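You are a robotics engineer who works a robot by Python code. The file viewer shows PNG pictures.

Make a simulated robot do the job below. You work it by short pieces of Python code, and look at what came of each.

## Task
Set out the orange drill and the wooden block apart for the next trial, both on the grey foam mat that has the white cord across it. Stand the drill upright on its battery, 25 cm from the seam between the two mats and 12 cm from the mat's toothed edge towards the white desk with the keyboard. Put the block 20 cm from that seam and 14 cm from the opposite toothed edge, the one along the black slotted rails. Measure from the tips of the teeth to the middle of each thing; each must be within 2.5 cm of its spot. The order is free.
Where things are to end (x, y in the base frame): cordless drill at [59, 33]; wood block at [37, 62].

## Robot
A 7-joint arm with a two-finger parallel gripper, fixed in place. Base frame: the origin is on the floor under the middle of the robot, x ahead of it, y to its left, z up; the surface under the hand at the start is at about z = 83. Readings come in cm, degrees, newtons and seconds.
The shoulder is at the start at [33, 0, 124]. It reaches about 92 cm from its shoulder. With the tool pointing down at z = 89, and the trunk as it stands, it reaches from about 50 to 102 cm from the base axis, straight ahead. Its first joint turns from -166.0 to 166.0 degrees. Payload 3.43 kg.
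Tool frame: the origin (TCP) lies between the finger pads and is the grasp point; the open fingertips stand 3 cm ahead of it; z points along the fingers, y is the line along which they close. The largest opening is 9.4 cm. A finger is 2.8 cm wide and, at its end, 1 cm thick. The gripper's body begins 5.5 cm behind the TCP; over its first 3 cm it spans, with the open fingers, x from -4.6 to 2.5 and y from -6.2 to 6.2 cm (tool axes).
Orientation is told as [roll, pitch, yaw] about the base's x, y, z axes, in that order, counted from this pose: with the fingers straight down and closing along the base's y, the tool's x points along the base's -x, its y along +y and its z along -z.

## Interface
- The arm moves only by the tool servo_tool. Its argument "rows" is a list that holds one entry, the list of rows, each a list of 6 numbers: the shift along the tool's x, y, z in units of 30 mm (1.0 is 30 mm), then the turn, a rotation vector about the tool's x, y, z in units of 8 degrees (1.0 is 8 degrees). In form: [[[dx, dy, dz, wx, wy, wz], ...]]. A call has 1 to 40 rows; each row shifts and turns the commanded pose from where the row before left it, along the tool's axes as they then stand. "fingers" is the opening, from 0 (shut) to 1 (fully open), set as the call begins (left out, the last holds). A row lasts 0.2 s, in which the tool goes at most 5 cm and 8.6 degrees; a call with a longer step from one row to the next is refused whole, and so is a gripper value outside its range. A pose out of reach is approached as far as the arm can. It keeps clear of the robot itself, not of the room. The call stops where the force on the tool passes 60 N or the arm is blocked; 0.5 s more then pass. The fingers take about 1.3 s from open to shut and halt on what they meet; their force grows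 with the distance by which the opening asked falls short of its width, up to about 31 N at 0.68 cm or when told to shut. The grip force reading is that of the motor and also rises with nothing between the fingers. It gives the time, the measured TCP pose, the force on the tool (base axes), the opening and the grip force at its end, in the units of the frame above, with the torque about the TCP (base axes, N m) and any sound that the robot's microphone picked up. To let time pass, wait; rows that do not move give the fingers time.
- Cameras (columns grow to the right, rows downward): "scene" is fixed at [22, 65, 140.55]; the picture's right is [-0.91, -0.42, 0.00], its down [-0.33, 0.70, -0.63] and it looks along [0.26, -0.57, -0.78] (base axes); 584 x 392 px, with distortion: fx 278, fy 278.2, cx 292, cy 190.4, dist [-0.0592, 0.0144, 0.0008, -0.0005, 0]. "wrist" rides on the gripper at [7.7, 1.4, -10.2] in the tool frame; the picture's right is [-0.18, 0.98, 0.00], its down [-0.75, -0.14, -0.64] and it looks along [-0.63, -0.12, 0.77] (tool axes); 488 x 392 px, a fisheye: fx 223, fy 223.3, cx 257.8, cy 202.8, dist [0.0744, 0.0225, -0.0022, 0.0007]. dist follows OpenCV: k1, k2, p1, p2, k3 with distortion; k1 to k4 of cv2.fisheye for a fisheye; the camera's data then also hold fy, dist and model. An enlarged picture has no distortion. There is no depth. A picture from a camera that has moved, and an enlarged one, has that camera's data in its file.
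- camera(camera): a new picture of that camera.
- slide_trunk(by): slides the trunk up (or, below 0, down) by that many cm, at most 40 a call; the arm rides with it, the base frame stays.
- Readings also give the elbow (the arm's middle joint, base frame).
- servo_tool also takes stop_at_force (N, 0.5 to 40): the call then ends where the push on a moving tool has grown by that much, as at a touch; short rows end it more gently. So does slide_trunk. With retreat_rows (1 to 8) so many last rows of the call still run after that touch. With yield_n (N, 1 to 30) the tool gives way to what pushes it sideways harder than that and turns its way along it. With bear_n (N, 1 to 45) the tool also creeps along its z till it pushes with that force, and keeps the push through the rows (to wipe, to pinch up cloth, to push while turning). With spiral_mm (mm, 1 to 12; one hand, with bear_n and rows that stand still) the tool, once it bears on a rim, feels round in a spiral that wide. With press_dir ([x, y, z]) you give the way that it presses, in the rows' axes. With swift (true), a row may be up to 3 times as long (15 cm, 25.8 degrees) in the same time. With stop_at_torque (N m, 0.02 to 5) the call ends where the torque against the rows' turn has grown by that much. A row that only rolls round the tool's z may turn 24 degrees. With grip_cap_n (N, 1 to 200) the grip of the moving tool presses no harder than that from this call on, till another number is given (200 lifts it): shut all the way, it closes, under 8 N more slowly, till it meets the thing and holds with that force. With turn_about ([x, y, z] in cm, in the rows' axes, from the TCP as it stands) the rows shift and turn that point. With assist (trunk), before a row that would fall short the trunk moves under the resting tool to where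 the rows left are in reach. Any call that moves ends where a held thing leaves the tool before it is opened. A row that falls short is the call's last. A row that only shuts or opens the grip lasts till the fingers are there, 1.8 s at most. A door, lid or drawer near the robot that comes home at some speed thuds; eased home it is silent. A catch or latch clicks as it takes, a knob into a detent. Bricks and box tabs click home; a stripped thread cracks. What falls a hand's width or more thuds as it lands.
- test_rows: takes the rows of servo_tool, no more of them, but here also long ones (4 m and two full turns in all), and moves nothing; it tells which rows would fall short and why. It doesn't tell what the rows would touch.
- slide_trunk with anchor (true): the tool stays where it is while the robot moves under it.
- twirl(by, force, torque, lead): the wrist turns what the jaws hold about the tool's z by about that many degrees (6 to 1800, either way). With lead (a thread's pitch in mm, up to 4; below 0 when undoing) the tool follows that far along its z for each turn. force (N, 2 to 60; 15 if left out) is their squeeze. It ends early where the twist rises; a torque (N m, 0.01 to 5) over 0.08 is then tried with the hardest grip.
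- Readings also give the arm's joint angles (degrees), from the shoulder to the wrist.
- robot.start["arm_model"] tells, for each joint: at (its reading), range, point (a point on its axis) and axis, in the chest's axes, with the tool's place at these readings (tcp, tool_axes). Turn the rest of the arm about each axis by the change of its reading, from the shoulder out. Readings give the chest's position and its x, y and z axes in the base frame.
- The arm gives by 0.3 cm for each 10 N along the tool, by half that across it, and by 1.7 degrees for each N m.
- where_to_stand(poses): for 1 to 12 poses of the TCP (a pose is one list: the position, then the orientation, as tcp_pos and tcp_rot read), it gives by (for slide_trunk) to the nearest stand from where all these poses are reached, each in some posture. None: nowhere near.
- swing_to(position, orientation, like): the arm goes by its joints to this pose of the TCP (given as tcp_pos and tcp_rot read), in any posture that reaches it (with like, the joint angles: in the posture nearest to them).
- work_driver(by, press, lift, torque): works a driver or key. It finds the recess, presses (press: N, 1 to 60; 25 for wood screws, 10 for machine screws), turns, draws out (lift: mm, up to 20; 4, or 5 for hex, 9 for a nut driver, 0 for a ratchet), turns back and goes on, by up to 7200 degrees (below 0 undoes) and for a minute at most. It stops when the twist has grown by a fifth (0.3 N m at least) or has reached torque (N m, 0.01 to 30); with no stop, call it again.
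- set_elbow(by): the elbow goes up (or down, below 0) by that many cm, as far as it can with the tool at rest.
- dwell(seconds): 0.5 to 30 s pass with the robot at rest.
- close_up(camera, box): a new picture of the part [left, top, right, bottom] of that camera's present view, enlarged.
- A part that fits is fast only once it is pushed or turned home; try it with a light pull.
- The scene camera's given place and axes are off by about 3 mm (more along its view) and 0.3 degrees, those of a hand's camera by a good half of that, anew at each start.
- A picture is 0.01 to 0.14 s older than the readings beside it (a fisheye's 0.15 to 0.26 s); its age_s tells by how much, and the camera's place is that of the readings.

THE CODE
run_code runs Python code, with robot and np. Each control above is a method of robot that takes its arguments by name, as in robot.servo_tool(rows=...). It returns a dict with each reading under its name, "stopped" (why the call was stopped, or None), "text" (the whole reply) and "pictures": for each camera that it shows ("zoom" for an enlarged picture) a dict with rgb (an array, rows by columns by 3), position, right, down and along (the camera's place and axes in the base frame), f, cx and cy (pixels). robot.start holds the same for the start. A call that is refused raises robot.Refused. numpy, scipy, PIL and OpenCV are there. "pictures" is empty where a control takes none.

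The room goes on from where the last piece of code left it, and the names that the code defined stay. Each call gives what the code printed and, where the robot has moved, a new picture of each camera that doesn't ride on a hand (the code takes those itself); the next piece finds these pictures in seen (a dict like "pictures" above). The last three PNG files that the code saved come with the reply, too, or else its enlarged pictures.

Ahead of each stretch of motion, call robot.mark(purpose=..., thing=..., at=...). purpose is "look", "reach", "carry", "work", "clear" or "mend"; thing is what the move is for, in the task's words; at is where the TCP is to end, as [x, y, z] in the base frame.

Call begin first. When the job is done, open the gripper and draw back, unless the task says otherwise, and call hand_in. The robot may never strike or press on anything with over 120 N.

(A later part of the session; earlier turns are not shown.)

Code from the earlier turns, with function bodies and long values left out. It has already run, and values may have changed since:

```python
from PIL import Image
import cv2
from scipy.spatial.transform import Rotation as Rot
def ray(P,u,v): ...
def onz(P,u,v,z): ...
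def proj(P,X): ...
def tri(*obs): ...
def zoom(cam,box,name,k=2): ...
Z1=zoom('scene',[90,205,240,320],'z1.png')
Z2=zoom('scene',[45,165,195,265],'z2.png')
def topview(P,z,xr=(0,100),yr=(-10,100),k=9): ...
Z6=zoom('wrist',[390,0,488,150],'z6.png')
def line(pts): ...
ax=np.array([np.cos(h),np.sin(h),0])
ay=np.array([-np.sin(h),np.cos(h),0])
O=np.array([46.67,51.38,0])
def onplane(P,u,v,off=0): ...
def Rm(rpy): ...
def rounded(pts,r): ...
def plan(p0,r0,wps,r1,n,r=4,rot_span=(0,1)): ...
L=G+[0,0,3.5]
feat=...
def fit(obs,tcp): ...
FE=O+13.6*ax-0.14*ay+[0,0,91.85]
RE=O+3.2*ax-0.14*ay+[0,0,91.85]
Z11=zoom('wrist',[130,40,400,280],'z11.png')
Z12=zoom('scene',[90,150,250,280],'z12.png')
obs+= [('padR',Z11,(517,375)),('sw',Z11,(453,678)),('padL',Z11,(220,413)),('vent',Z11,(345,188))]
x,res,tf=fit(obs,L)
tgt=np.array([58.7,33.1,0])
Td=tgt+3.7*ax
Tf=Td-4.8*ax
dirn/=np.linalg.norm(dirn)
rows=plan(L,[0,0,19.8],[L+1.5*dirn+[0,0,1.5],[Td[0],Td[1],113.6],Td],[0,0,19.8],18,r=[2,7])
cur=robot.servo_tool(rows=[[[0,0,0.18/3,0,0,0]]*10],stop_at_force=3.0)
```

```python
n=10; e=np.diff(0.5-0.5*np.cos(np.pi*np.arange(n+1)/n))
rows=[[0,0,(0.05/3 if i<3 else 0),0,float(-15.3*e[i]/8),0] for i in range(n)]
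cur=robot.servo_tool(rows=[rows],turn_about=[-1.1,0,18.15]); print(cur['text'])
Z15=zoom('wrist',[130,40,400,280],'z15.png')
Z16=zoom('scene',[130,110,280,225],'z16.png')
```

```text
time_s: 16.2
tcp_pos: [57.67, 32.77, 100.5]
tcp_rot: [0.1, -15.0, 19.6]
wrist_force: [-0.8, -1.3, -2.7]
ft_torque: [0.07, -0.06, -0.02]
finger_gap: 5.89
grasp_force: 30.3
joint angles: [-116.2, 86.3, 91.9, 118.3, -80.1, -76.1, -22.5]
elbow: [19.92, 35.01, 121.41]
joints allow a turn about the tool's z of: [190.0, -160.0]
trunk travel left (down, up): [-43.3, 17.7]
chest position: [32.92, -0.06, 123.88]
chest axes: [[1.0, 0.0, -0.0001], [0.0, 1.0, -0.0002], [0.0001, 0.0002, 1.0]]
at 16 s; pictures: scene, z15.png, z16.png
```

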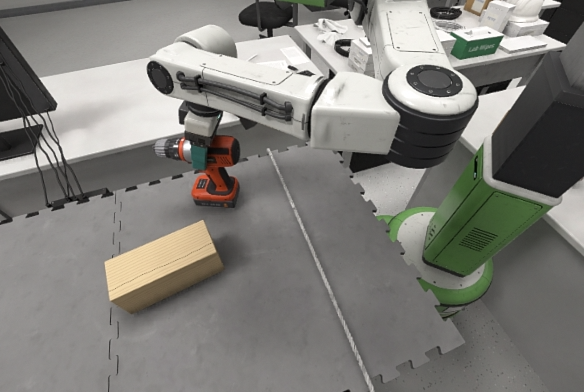

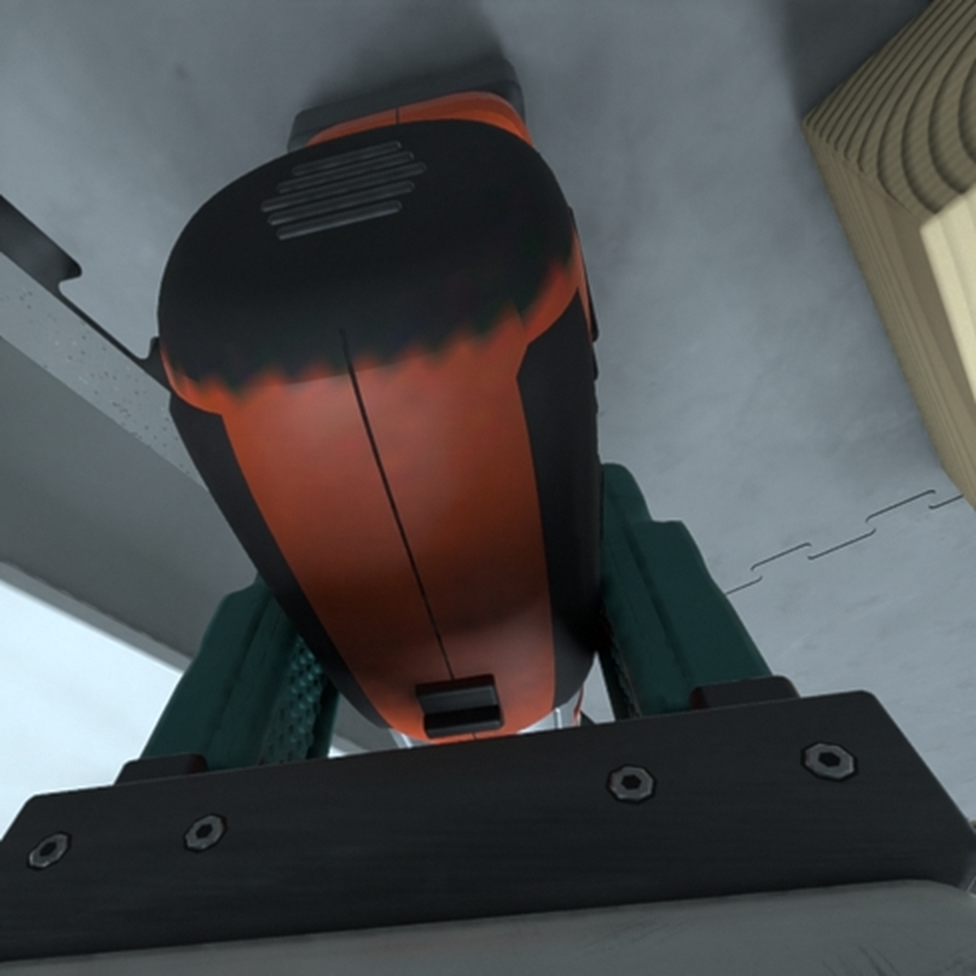

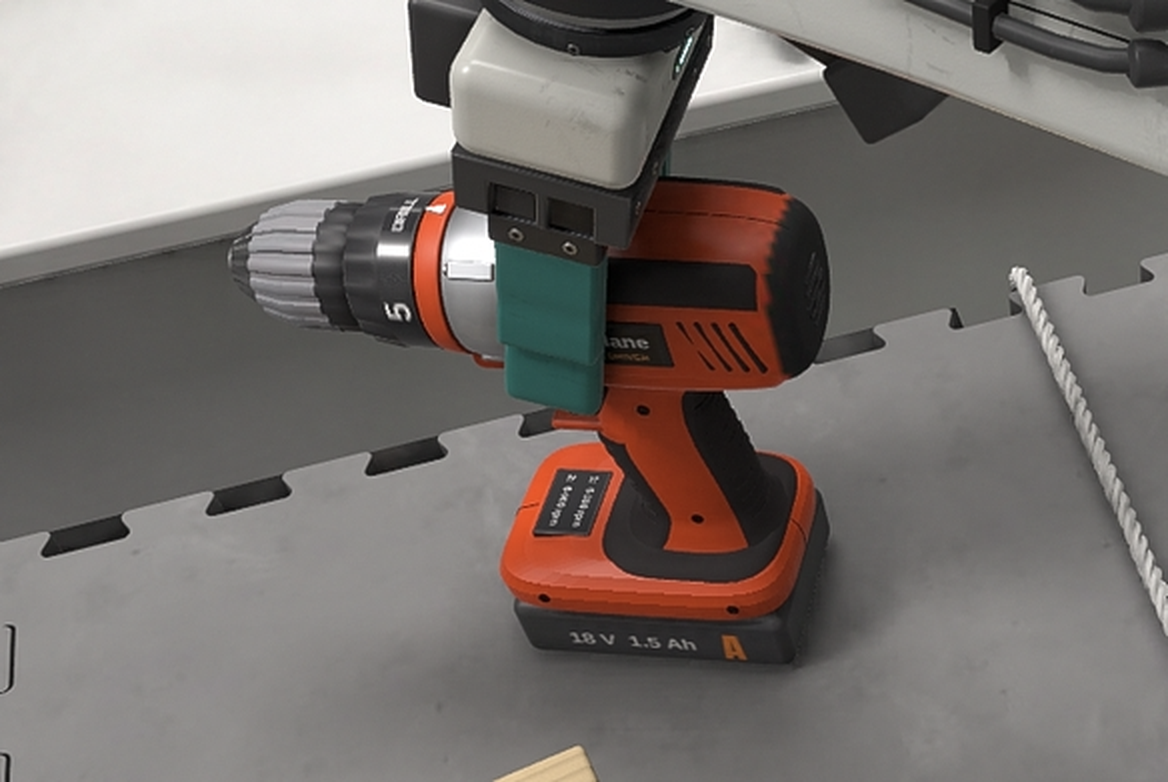

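```python
obs=[('vent',Z16,(816,287)),('padR',Z16,(752,265)),('scrR',Z16,(733,609)),('scrF',Z16,(544,597)),('batF',Z16,(537,648)),('batR',Z16,(789,664)),('arrow',Z16,(427,209))]
feat['arrow']=(57.88,55.31,111.05)
x,res,tf=fit(obs,np.array(cur['tcp_pos'])); print(x,res); print(tf(FE),tf(RE),'batt mid',tf((FE+RE)/2),'bbox mid',tf(O+9.8*ax-.14*ay+[0,0,101.7]))
print(onz(Z16,537,648,83.35),onz(Z16,789,664,83.35))
Z17=zoom('scene',[90,205,240,320],'z17.png')
Bc=np.array([54.56,54.6,0]); byaw=54.1
p0=np.array(cur['tcp_pos']); r0=[0,-15.3,19.8]
Bp=Bc+[0,0,98.0]
rowsB=plan(p0,r0,[p0+[0,0,11]-1.5*ax,Bc+[0,0,110],Bp],[0,0,byaw],20,r=[4,8],rot_span=(0.15,0.85))
print(np.abs(np.array(rowsB)).max(0))
print(robot.test_rows(rows=[rowsB+plan(Bp,[0,0,byaw],[Bc+[0,0,88.3]],[0,0,byaw],3)])['text'])
p=p0.copy();R=Rm(r0)
for r in rowsB:
    p=p+R@np.array(r[:3])*3; R=R@Rot.from_rotvec(np.array(r[3:])*8,degrees=True).as_matrix()
    t=p+R@[0,-4.7,3]; print(p,'tip lat',round((t-p0)@ay,1),'z',round(t[2],1))
```

```text
[-1.12  1.01 -0.24  0.01  0.57  0.1 ] [-0.19  1.74 -1.62 -0.6   1.99 -0.2   0.72  1.   -3.    0.12  1.1  -1.23
  1.08 -0.85]
[62.78 34.85 83.75] [52.99 31.37 83.94] batt mid [57.89 33.11 83.85] bbox mid [59.3  33.82 93.67]
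[61.6  37.54 83.35] [52.48 34.14 83.35]
[0.62 0.97 0.8  0.09 0.31 0.7 ]
every row is in reach
[ 57.64  32.76 100.75] tip lat -4.7 z 97.9
[ 57.54  32.72 101.5 ] tip lat -4.7 z 98.6
[ 57.39  32.67 102.72] tip lat -4.7 z 99.8
[ 57.17  32.59 104.39] tip lat -4.7 z 101.5
[ 56.91  32.49 106.46] tip lat -4.7 z 103.6
[ 56.58  32.53 108.88] tip lat -4.6 z 106.0
[ 56.18  34.09 110.96] tip lat -2.9 z 108.1
[ 55.9   37.02 111.18] tip lat -0.0 z 108.3
[ 55.66  40.14 110.97] tip lat 3.1 z 108.1
[ 55.42  43.33 110.76] tip lat 6.3 z 107.9
[ 55.17  46.53 110.54] tip lat 9.5 z 107.6
[ 54.94  49.6  109.99] tip lat 12.6 z 107.1
[ 54.74  52.17 108.55] tip lat 15.3 z 105.6
[ 54.62  53.78 106.36] tip lat 16.9 z 103.4
[ 54.57  54.45 104.01] tip lat 17.6 z 101.0
[ 54.56  54.6  101.92] tip lat 17.7 z 98.9
[ 54.56  54.6  100.24] tip lat 17.7 z 97.2
[54.56 54.6  99.01] tip lat 17.7 z 96.0
[54.56 54.6  98.25] tip lat 17.7 z 95.3
[54.56 54.6  98.  ] tip lat 17.7 z 95.0
at 16 s; pictures: scene, z17.png
```

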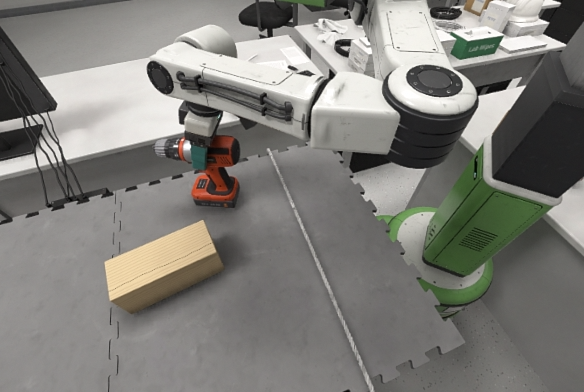

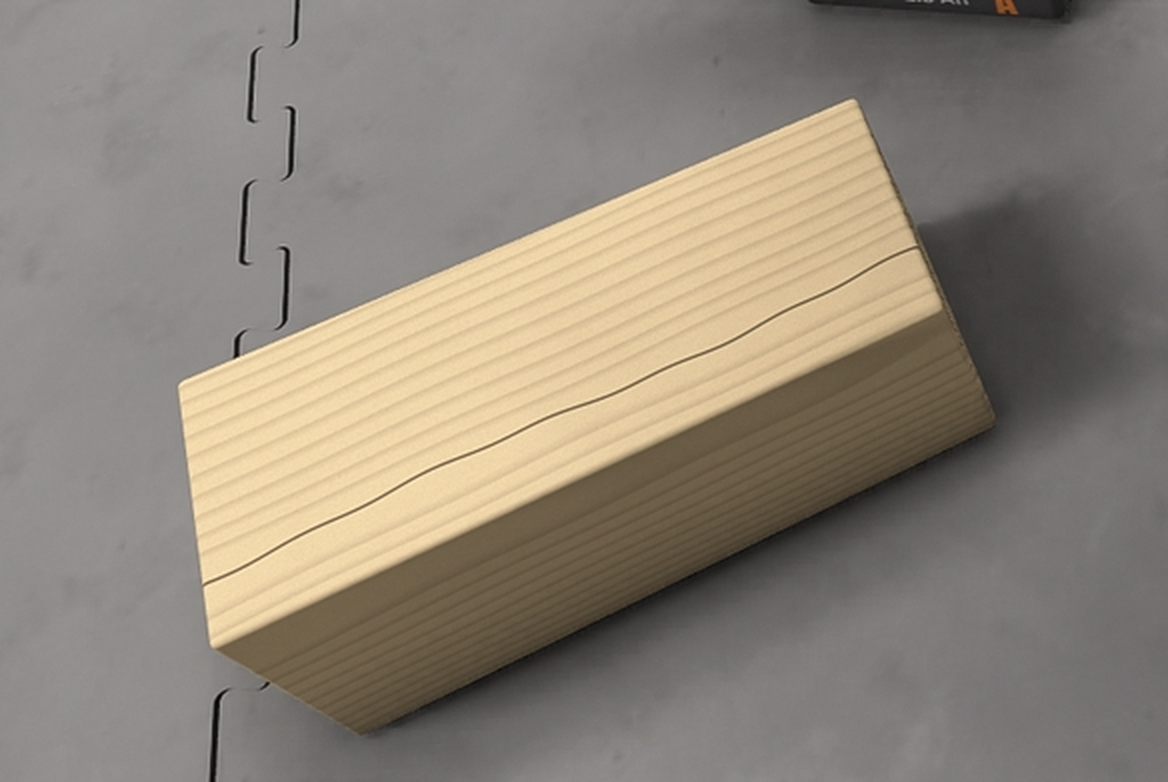

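```python
up=p0+[0,0,10]-1.5*ax
robot.mark(purpose="clear",thing="orange drill",at=[float(v) for v in p0])
cur=robot.servo_tool(rows=[[[0]*6]],fingers=1.0); print(cur['text'])
if cur['finger_gap']>9.2 and np.linalg.norm(cur['wrist_force'])<3.5:
    p0=np.array(cur['tcp_pos'])
    rowsB=plan(p0,r0,[up,Bc+[0,0,109.5],Bp],[0,0,byaw],18,r=[4,8],rot_span=(0.15,0.85))
    robot.mark(purpose="reach",thing="wooden block",at=[float(Bc[0]),float(Bc[1]),88.3])
    cur=robot.servo_tool(rows=[rowsB]); print(cur['text'])
W2=robot.camera(camera='wrist')['pictures']['wrist']
Image.fromarray(W2['rgb']).resize((976,784),Image.LANCZOS).save('w2.png')
Z18=zoom('wrist',[120,0,390,260],'z18.png')
Z19=zoom('scene',[60,120,300,320],'z19.png')
```

```text
time_s: 17.8
tcp_pos: [57.66, 32.78, 100.46]
tcp_rot: [0.1, -14.9, 19.6]
wrist_force: [-0.3, -0.2, -0.1]
mean force: [-0.32, -0.34, -1.52]
ft_torque: [-0.03, 0.03, -0.01]
finger_gap: 9.38
grasp_force: 0.0
joint angles: [-116.2, 86.3, 92.0, 118.3, -80.0, -76.2, -22.5]
elbow: [20.18, 35.09, 121.36]
joints allow a turn about the tool's z of: [190.0, -160.0]
trunk travel left (down, up): [-43.3, 17.7]
chest position: [32.92, -0.06, 123.88]
chest axes: [[1.0, 0.0, -0.0001], [0.0, 1.0, -0.0002], [0.0001, 0.0002, 1.0]]
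time_s: 21.8
tcp_pos: [54.81, 54.55, 97.89]
tcp_rot: [0.1, 0.2, 54.0]
wrist_force: [-1.4, -0.6, -0.3]
ft_torque: [-0.01, -0.01, 0.01]
finger_gap: 9.38
grasp_force: 0.1
joint angles: [-105.0, 87.3, 94.3, 67.4, -89.2, -85.0, -16.5]
elbow: [26.9, 36.83, 121.32]
joints allow a turn about the tool's z of: [180.0, -150.0]
trunk travel left (down, up): [-43.3, 17.7]
chest position: [32.98, 0.05, 123.47]
chest axes: [[1.0, 0.0, -0.0001], [0.0, 1.0, -0.0002], [0.0001, 0.0002, 1.0]]
at 22 s; pictures: scene, w2.png, z18.png, z19.png
```

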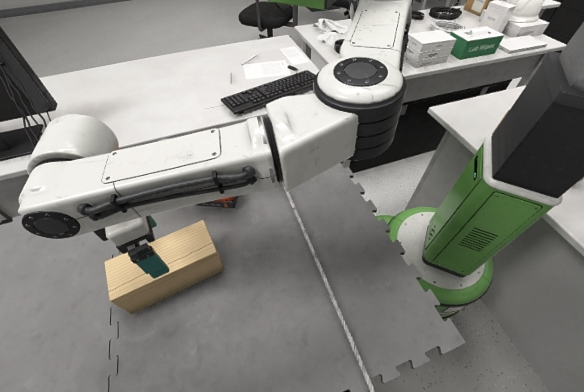

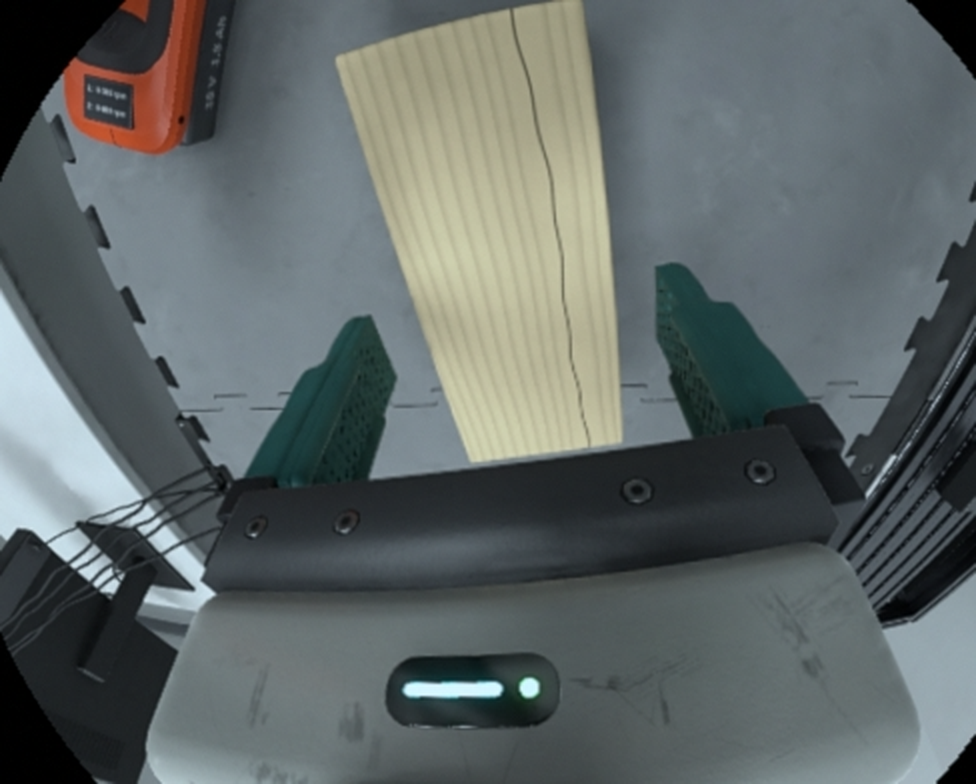

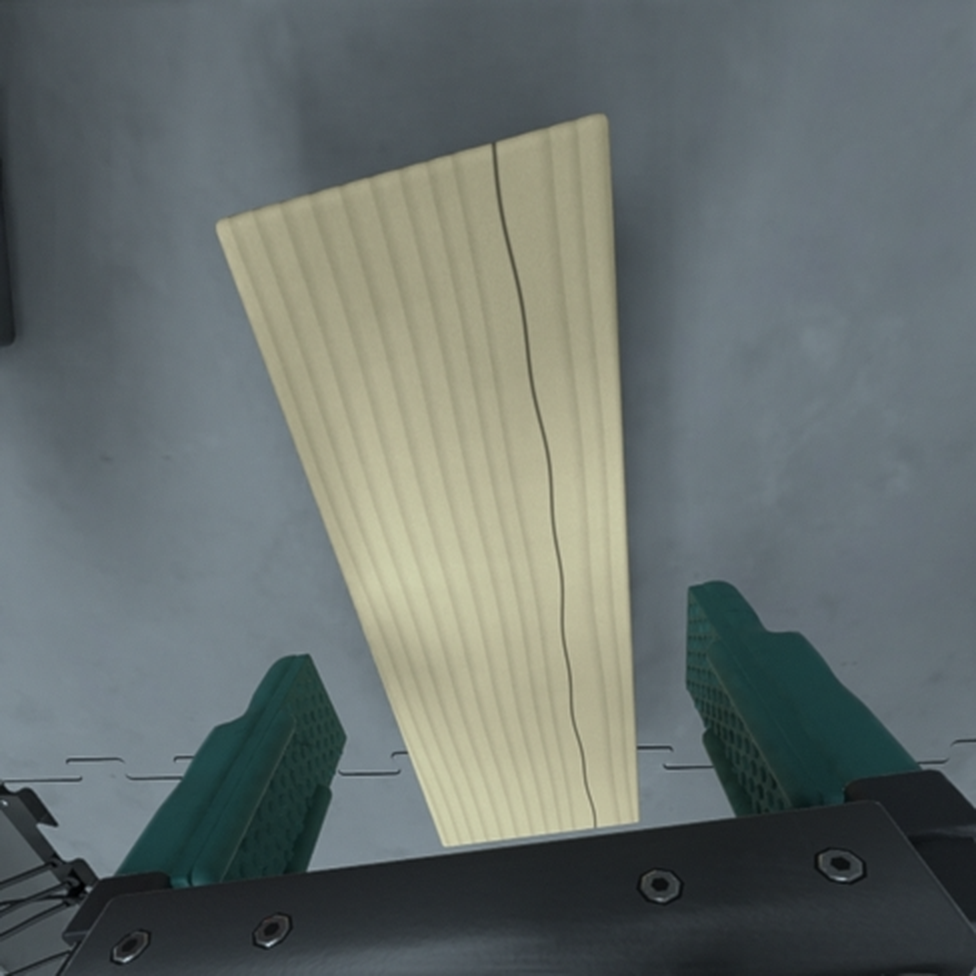

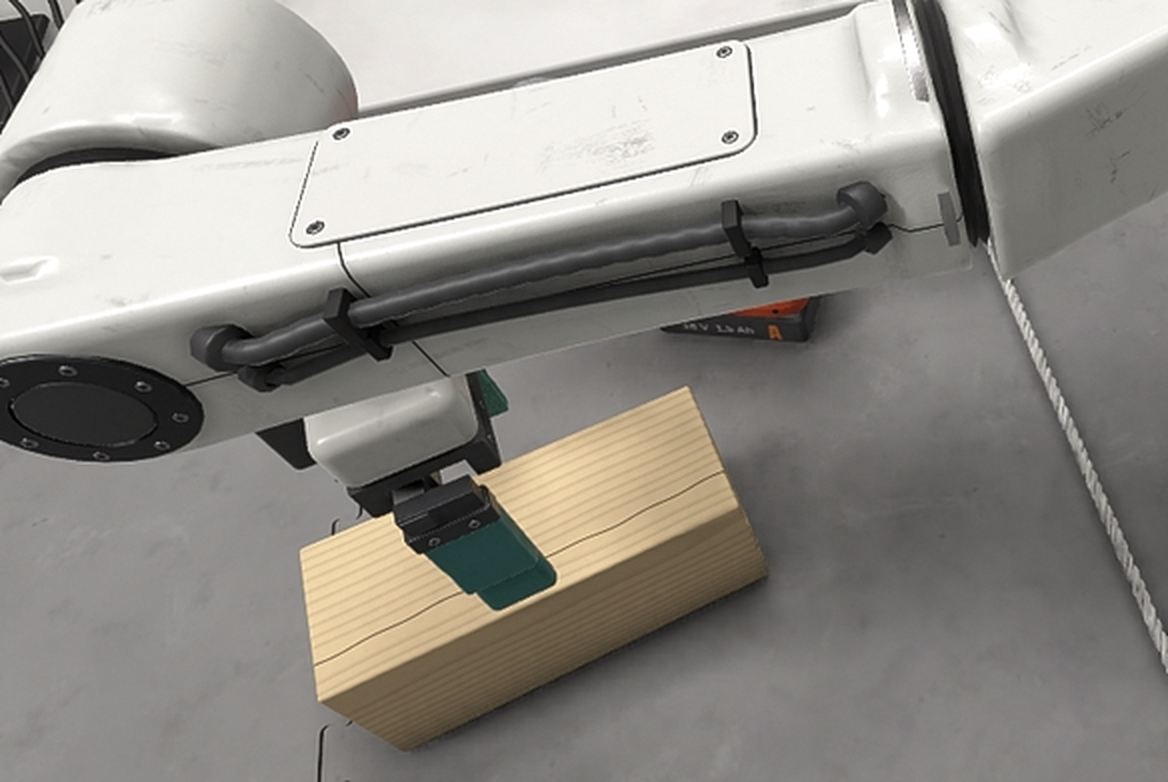

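```python
pc=np.array(cur['tcp_pos']); Rc=Rm(cur['tcp_rot'])
cs={'A':((178,386),(443,847)),'B':((856,98),(215,222)),'C':((945,306),(607,111)),'D':((213,648),(639,821))}
Xs=[];Ys=[]
for n,(a,b) in cs.items():
    X,e=tri((Z17,*a),(Z18,*b)); Y=onz(Z18,*b,91.75); Xs.append(X);Ys.append(Y)
    print(n,X,round(e[0],2),Y,Rc.T@(Y-pc))
print(np.mean(Xs,0),np.mean(Ys,0),Rc.T@(np.mean(Ys,0)-pc))
for a,b in((0,1),(3,2)):
    d=Ys[a]-Ys[b]; print(np.degrees(np.arctan2(d[1],d[0])),np.linalg.norm(d))
for p in[(308,655),(346,738),(689,587),(686,686)]:
    print(Rc.T@(onz(Z18,*p,pc[2]-3)-pc))
```

```text
A [64.36 60.09 90.84] 0.18 [63.31 59.44 91.75] [-8.98 -4.01  6.1 ]
B [51.98 44.17 92.08] 0.04 [52.04 44.03 91.75] [10.12 -3.95  6.17]
C [45.51 48.79 91.58] 0.07 [45.52 48.73 91.75] [10.15  4.08  6.18]
D [57.31 64.95 91.1 ] 0.22 [56.76 64.19 91.75] [-8.96  4.08  6.12]
[54.79 54.5  91.4 ] [54.41 54.1  91.75] [0.58 0.05 6.14]
53.81664256393814 19.10063268656701
53.98363505206642 19.107870532521556
[ 1.88 -4.54  3.  ]
[-0.8  -4.52  2.99]
[1.89 5.01 3.02]
[-0.85  5.    3.01]
at 22 s; pictures: none, as the robot has not moved
```

```python
cur=robot.dwell(seconds=0.5); print(cur['text'])
pc=np.array(cur['tcp_pos']); Rc=Rm(cur['tcp_rot'])
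Z18=zoom('wrist',[120,0,390,260],'z18.png')
Z20=zoom('scene',[90,205,240,320],'z20.png')
im=Z20['rgb'].copy()
for xx in(-1.4,1.4):
  for yy in(4.7,5.7,-4.7,-5.7):
    a,b=proj(Z20,[pc+Rc@[xx,yy,3],pc+Rc@[xx,yy,0]]); cv2.line(im,tuple(int(round(v)) for v in a),tuple(int(round(v)) for v in b),(255,0,0),1)
Image.fromarray(im).save('z20.png')
im=Z18['rgb'].copy()
for xx in(-1.4,1.4):
  for yy in(4.7,5.7,-4.7,-5.7):
    a,b=proj(Z18,[pc+Rc@[xx,yy,3],pc+Rc@[xx,yy,0]]); cv2.line(im,tuple(int(round(v)) for v in a),tuple(int(round(v)) for v in b),(255,0,0),1)
Image.fromarray(im).save('z18.png')
print(Rc.T@(Z18['position']-pc))
```

```text
time_s: 22.3
tcp_pos: [54.81, 54.55, 97.91]
tcp_rot: [0.1, 0.2, 54.0]
wrist_force: [0.2, -0.2, -0.6]
mean force: [-0.18, 0.19, 0.07]
ft_torque: [-0.02, 0.0, 0.01]
finger_gap: 9.38
grasp_force: 0.0
joint angles: [-105.0, 87.3, 94.3, 67.4, -89.2, -85.0, -16.5]
elbow: [26.9, 36.83, 121.32]
trunk travel left (down, up): [-43.3, 17.7]
chest position: [32.98, 0.05, 123.48]
chest axes: [[1.0, 0.0, -0.0001], [0.0, 1.0, -0.0002], [0.0001, 0.0002, 1.0]]
[  7.89   1.62 -10.1 ]
at 22 s; pictures: scene, z20.png, z18.png
```

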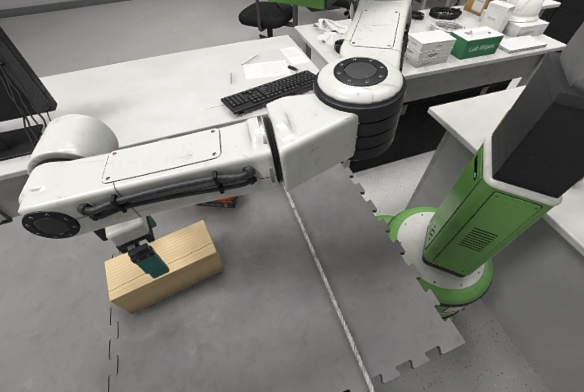

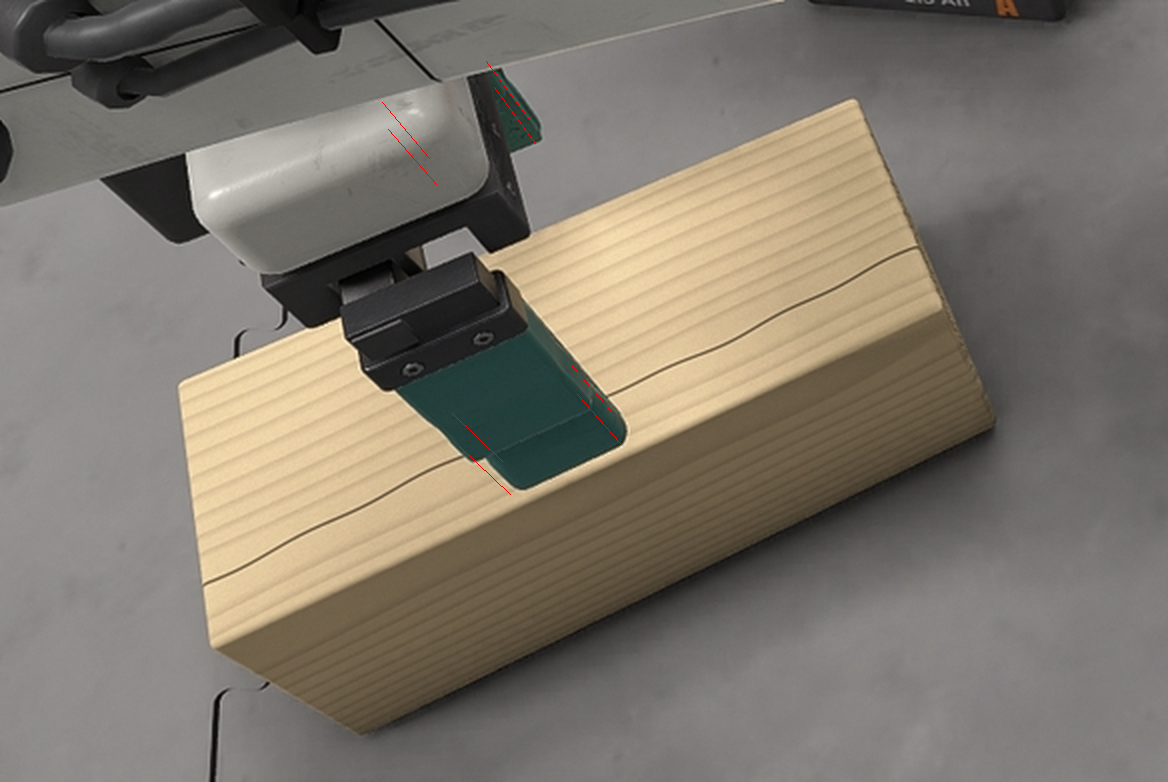

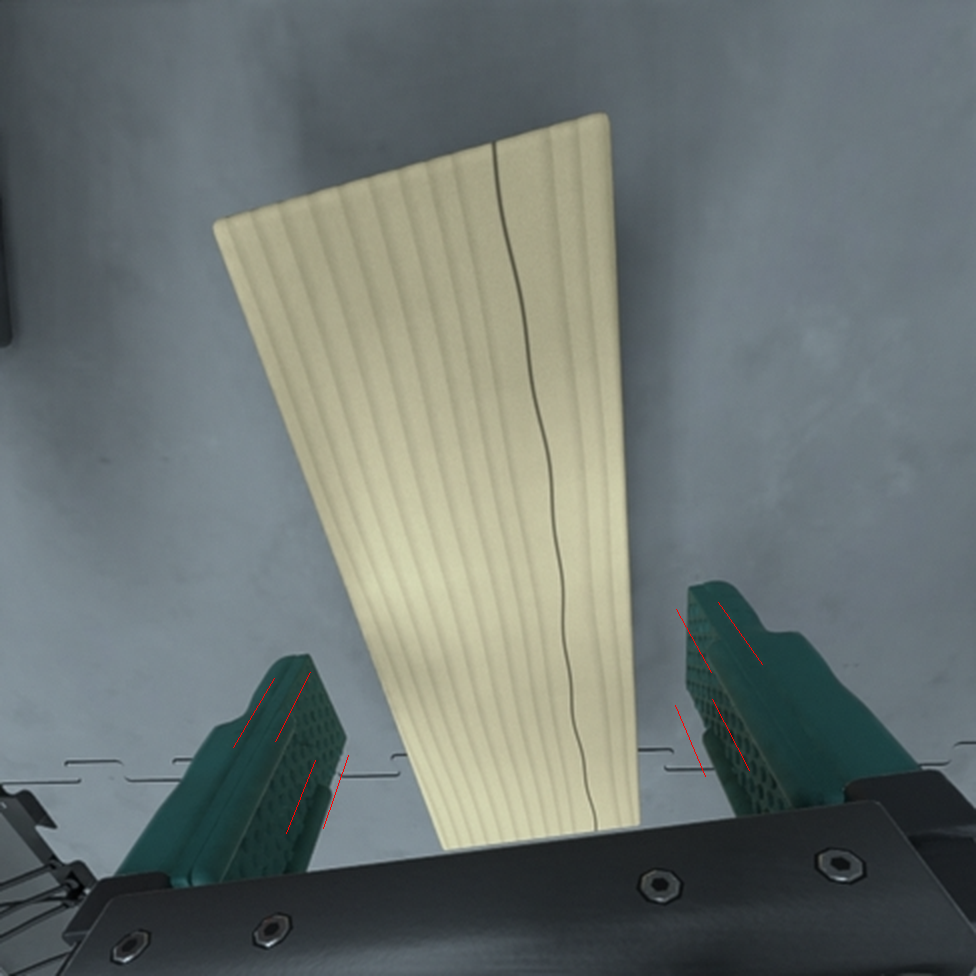

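```python
Bg=pc+Rm([0,0,54])@np.array([-0.08,-0.08,0]); Bg[2]=88.4
robot.mark(purpose="reach",thing="wooden block",at=[float(v) for v in Bg])
d=Rc.T@(Bg-pc)/3/20
cur=robot.servo_tool(rows=[[[float(d[0]),float(d[1]),float(d[2]),0,0,0]]*20],stop_at_force=10); print(cur['text'])
if cur['stopped'] is None:
    cur=robot.servo_tool(rows=[[[0]*6]],fingers=0.0); print(cur['text'])
Z21=zoom('wrist',[100,0,410,280],'z21.png')
Z22=zoom('scene',[90,205,240,320],'z22.png')
```

```text
time_s: 26.8
tcp_pos: [54.77, 54.66, 89.37]
tcp_rot: [-0.1, 0.2, 54.0]
wrist_force: [2.2, -2.5, -0.8]
ft_torque: [0.02, 0.02, 0.02]
finger_gap: 9.41
grasp_force: 0.2
joint angles: [-103.0, 80.1, 98.5, 62.0, -85.3, -78.0, -14.0]
elbow: [28.3, 36.18, 117.25]
joints allow a turn about the tool's z of: [180.0, -160.0]
trunk travel left (down, up): [-43.5, 17.5]
chest position: [33.08, -0.05, 123.92]
chest axes: [[1.0, -0.0001, -0.0001], [0.0001, 1.0, -0.0001], [0.0001, 0.0001, 1.0]]
stopped in row 20: the force on the tool changed by as much as was asked; the commanded pose now lies on the row's line, as far along as the tool got
at 27 s; pictures: scene, z21.png, z22.png
```

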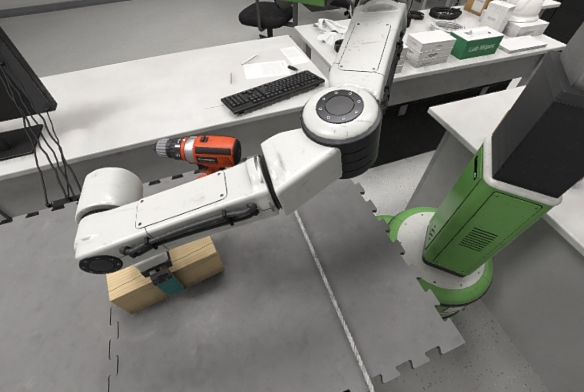

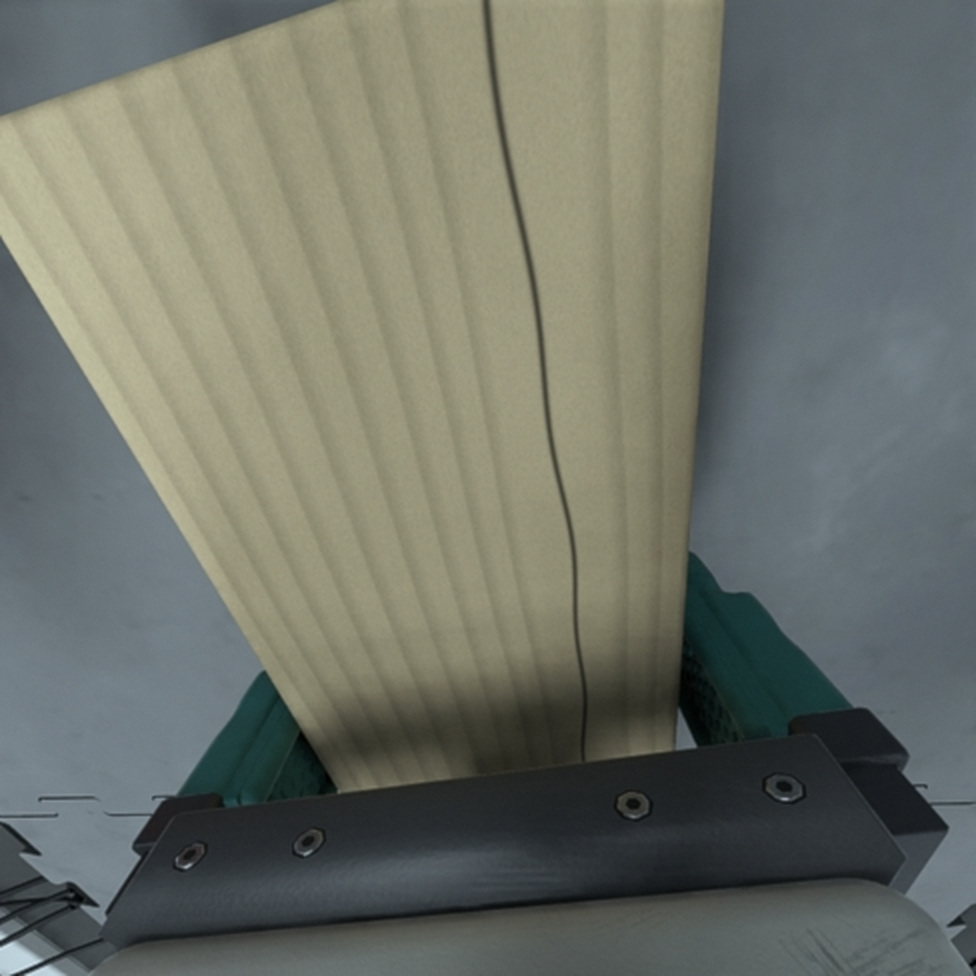

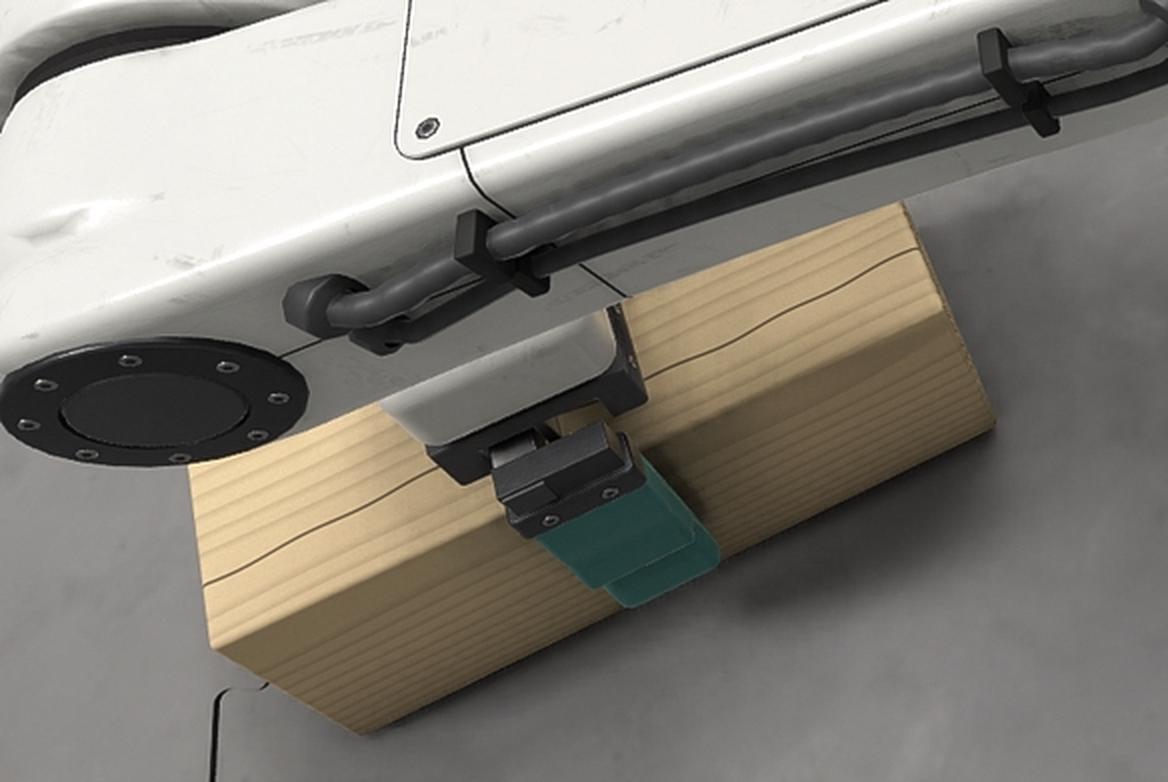

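```python
pc=np.array(cur['tcp_pos']); Rc=Rm(cur['tcp_rot'])
print(Rc.T@(Z21['position']-pc))
for zt_ in(91.5,91.75):
  for p in[(0,238),(265,670),(338,792),(724,0),(688,550),(675,748)]:
    print(zt_,Rc.T@(onz(Z21,*p,zt_)-pc))
Z23=zoom('wrist',[105,170,215,260],'z23.png')
Z24=zoom('wrist',[305,120,425,230],'z24.png')
Z25=zoom('scene',[130,110,280,225],'z25.png')
```

```text
[  7.63   1.56 -10.07]
91.5 [ 9.41 -4.19 -2.09]
91.5 [ 3.04 -4.19 -2.11]
91.5 [-0.78 -4.23 -2.13]
91.5 [ 9.51  4.11 -2.1 ]
91.5 [ 4.01  4.11 -2.12]
91.5 [-0.74  4.11 -2.14]
91.75 [ 9.35 -4.01 -2.34]
91.75 [ 3.18 -4.01 -2.36]
91.75 [-0.52 -4.05 -2.37]
91.75 [ 9.45  4.03 -2.35]
91.75 [ 4.12  4.03 -2.37]
91.75 [-0.48  4.03 -2.39]
at 27 s; pictures: z23.png, z24.png, z25.png
```

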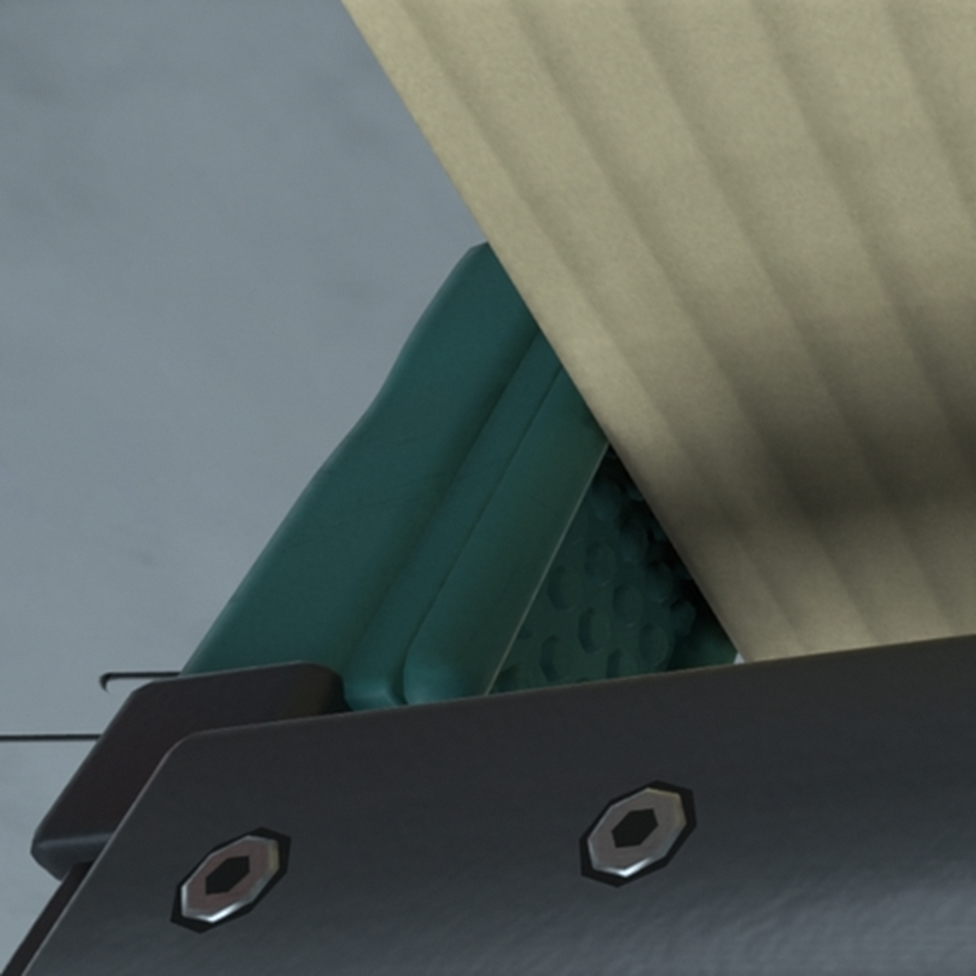

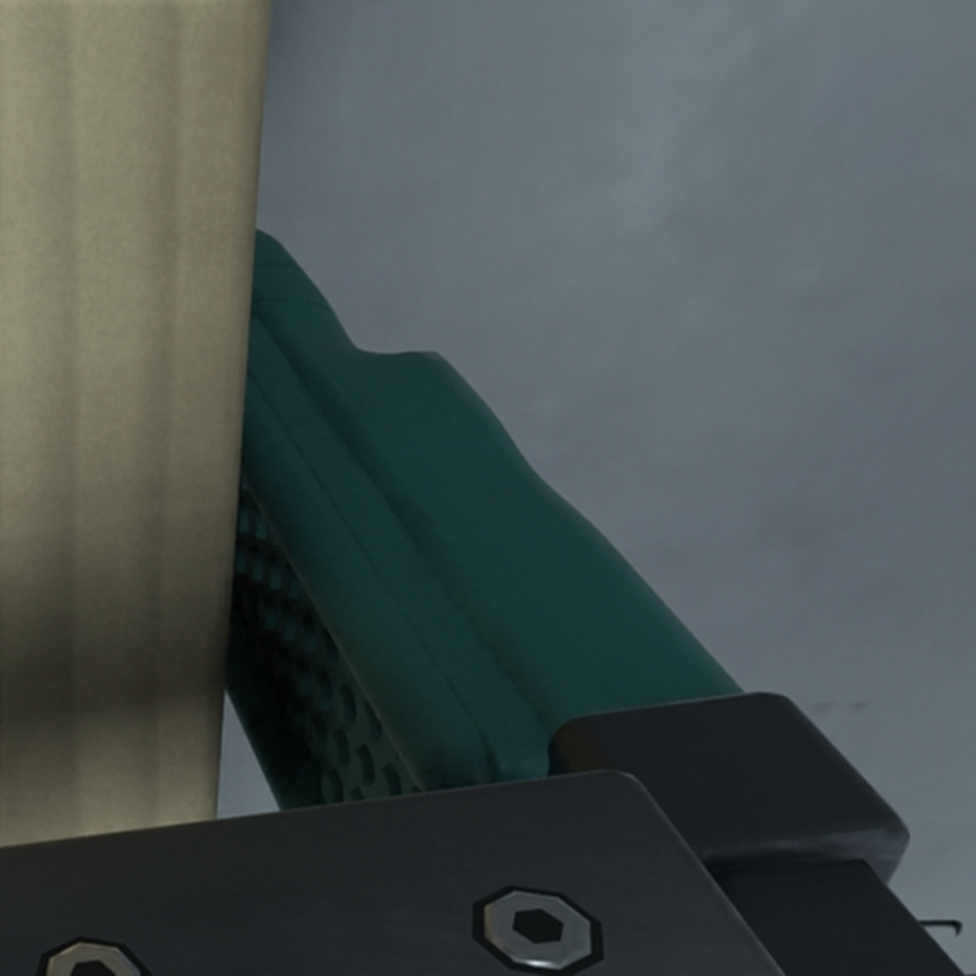

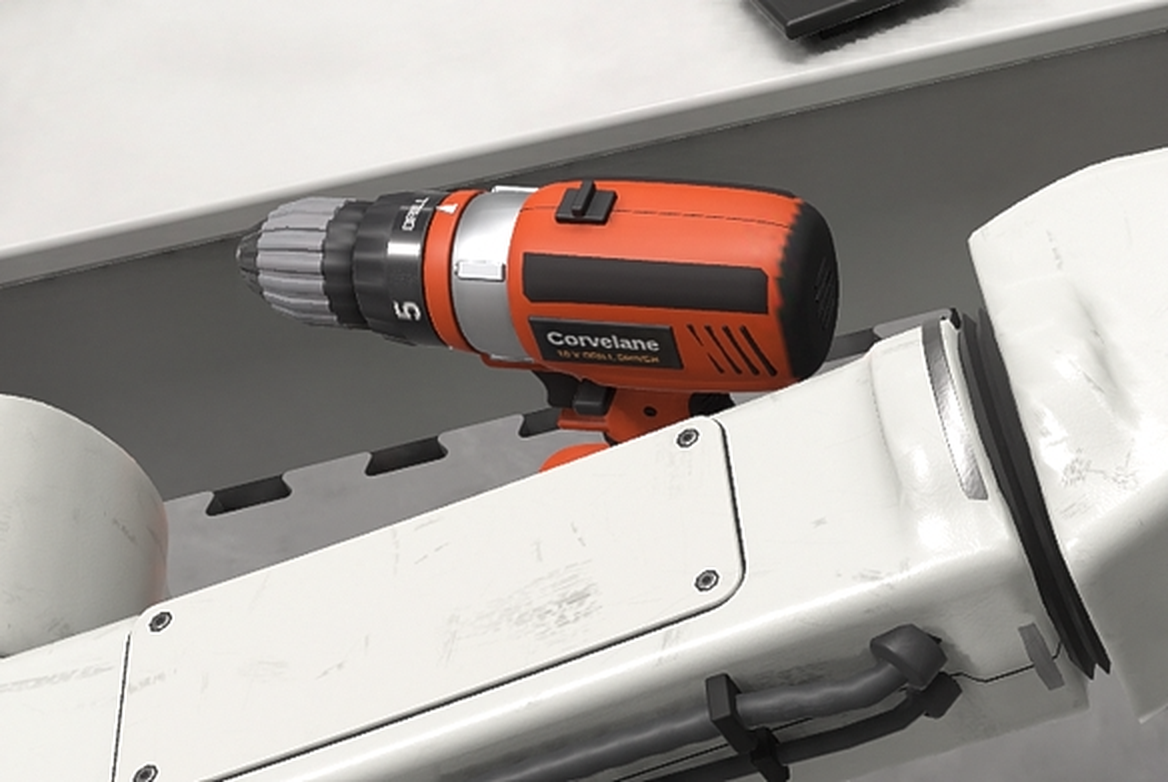

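```python
cur=robot.servo_tool(rows=[[[0]*6]],fingers=0.0); print(cur['text'])
W3=robot.camera(camera='wrist')['pictures']['wrist']
Image.fromarray(W3['rgb']).resize((976,784),Image.LANCZOS).save('w3.png')
Z26=zoom('wrist',[340,0,488,260],'z26.png')
for z in(83,86,90,100): print(z,onz(Z6,805,355,z),onz(Z6,612,212,z))
pc=np.array(cur['tcp_pos'])
Bt=np.array([36.7,62.1,0])+(pc-Bc); Bt[2]=pc[2]
rowsC=plan(pc,[0,0,54],[pc+[0,0,5],Bt+[0,0,5],Bt+[0,0,1]],[0,0,54],16,r=[3.5,3.5])
print(Bt,robot.test_rows(rows=[rowsC])['text'])
```

```text
time_s: 27.8
tcp_pos: [54.64, 54.75, 89.21]
tcp_rot: [0.0, 0.2, 54.1]
wrist_force: [-0.2, -0.2, 0.7]
mean force: [1.17, -1.61, 0.68]
ft_torque: [0.1, -0.03, -0.01]
finger_gap: 8.93
grasp_force: 31.3
joint angles: [-103.1, 80.1, 98.4, 62.0, -85.2, -78.2, -14.3]
elbow: [28.38, 36.37, 116.87]
joints allow a turn about the tool's z of: [180.0, -160.0]
trunk travel left (down, up): [-43.5, 17.5]
chest position: [33.07, -0.04, 123.92]
chest axes: [[1.0, 0.0001, -0.0001], [-0.0001, 1.0, -0.0001], [0.0001, 0.0001, 1.0]]
83 [28.2  88.63 83.  ] [21.91 76.2  83.  ]
86 [28.43 85.34 86.  ] [22.56 73.74 86.  ]
90 [28.73 80.95 90.  ] [23.42 70.46 90.  ]
100 [ 29.5   69.98 100.  ] [ 25.58  62.25 100.  ]
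[36.78 62.25 89.21] every row is in reach
at 28 s; pictures: scene, w3.png, z26.png
```

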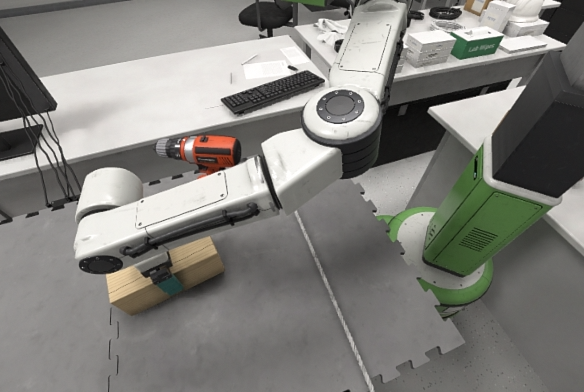

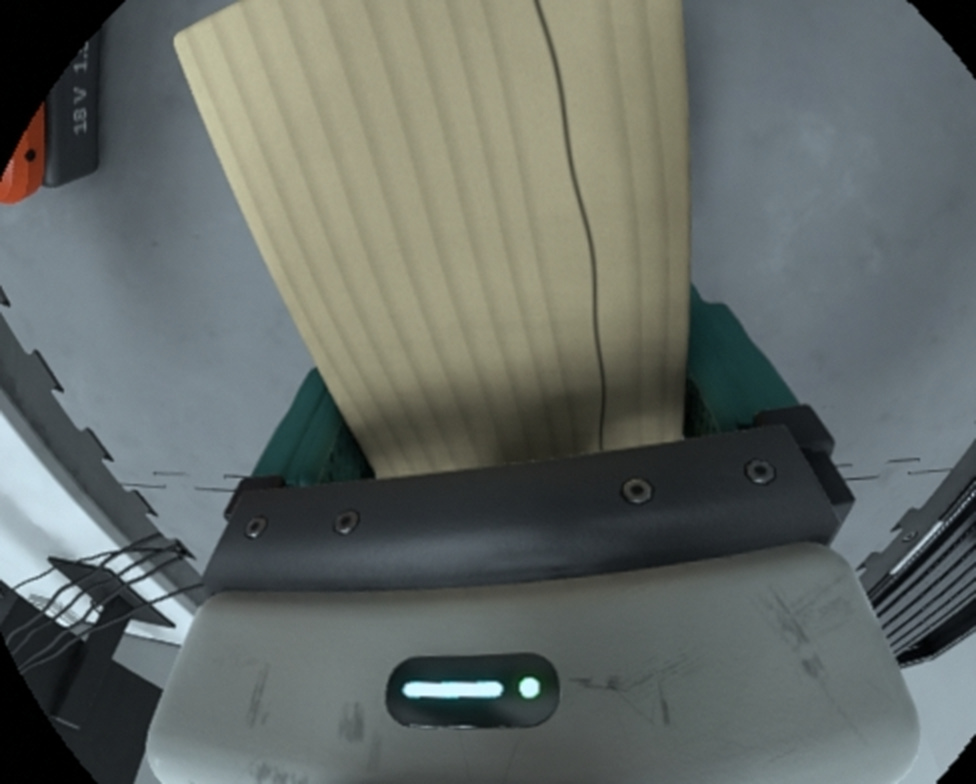

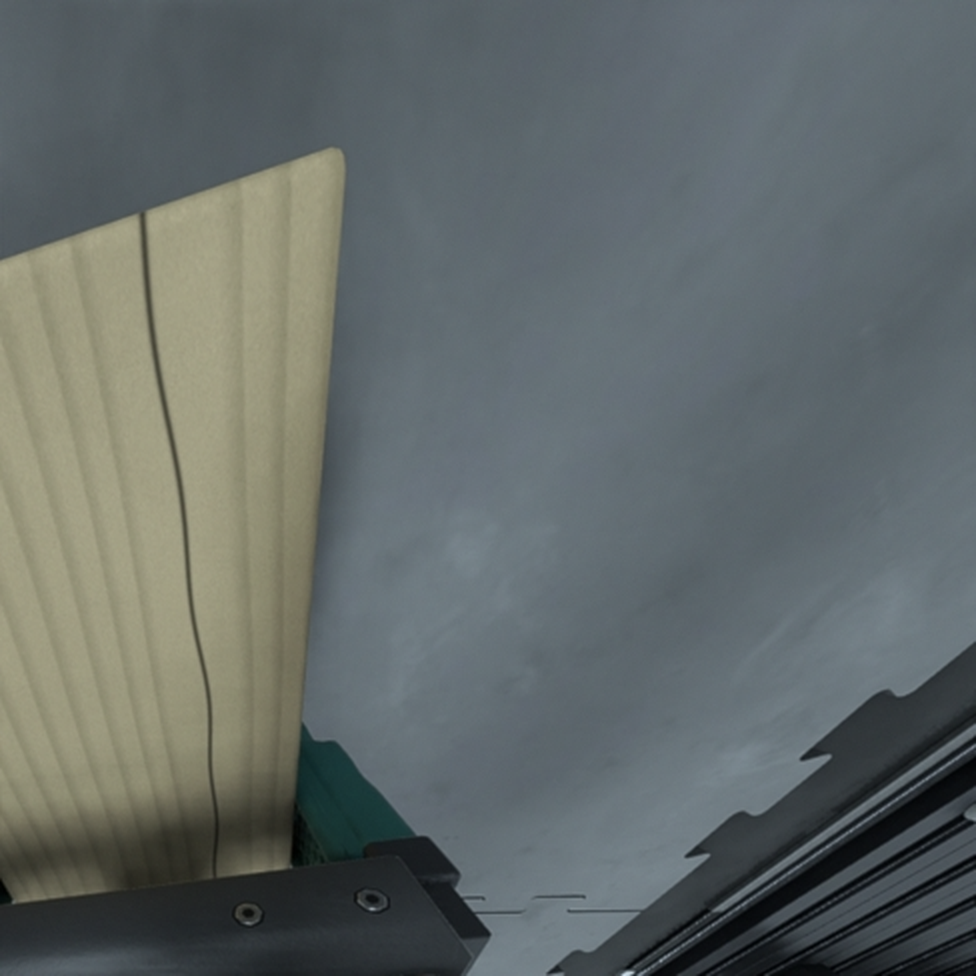

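```python
print(tri((Z6,805,355),(Z26,968,817)))
Z27=zoom('wrist',[430,0,488,392],'z27.png')
Z28=zoom('scene',[100,330,500,392],'z28.png')
for Z in (Z27,Z28): print(Z['f'],Z['cx'],Z['cy'],proj(Z,[[27,70,110],[27,70,100],[27,70,90],[36.7,62,83.4]]))
```

```text
(array([28.3 , 88.6 , 83.18]), [0.14296279049233665, 0.14296279049235422])
227.6 488.1 488.1 [[ -249.58   357.14]
 [-3789.84   636.1 ]
 [ 1615.63   210.16]
 [  819.61   291.2 ]]
772.6 559.1 187.3 [[327.93 923.41]
 [387.86 895.11]
 [423.11 878.46]
 [372.45 637.03]]
at 28 s; pictures: z27.png, z28.png
```

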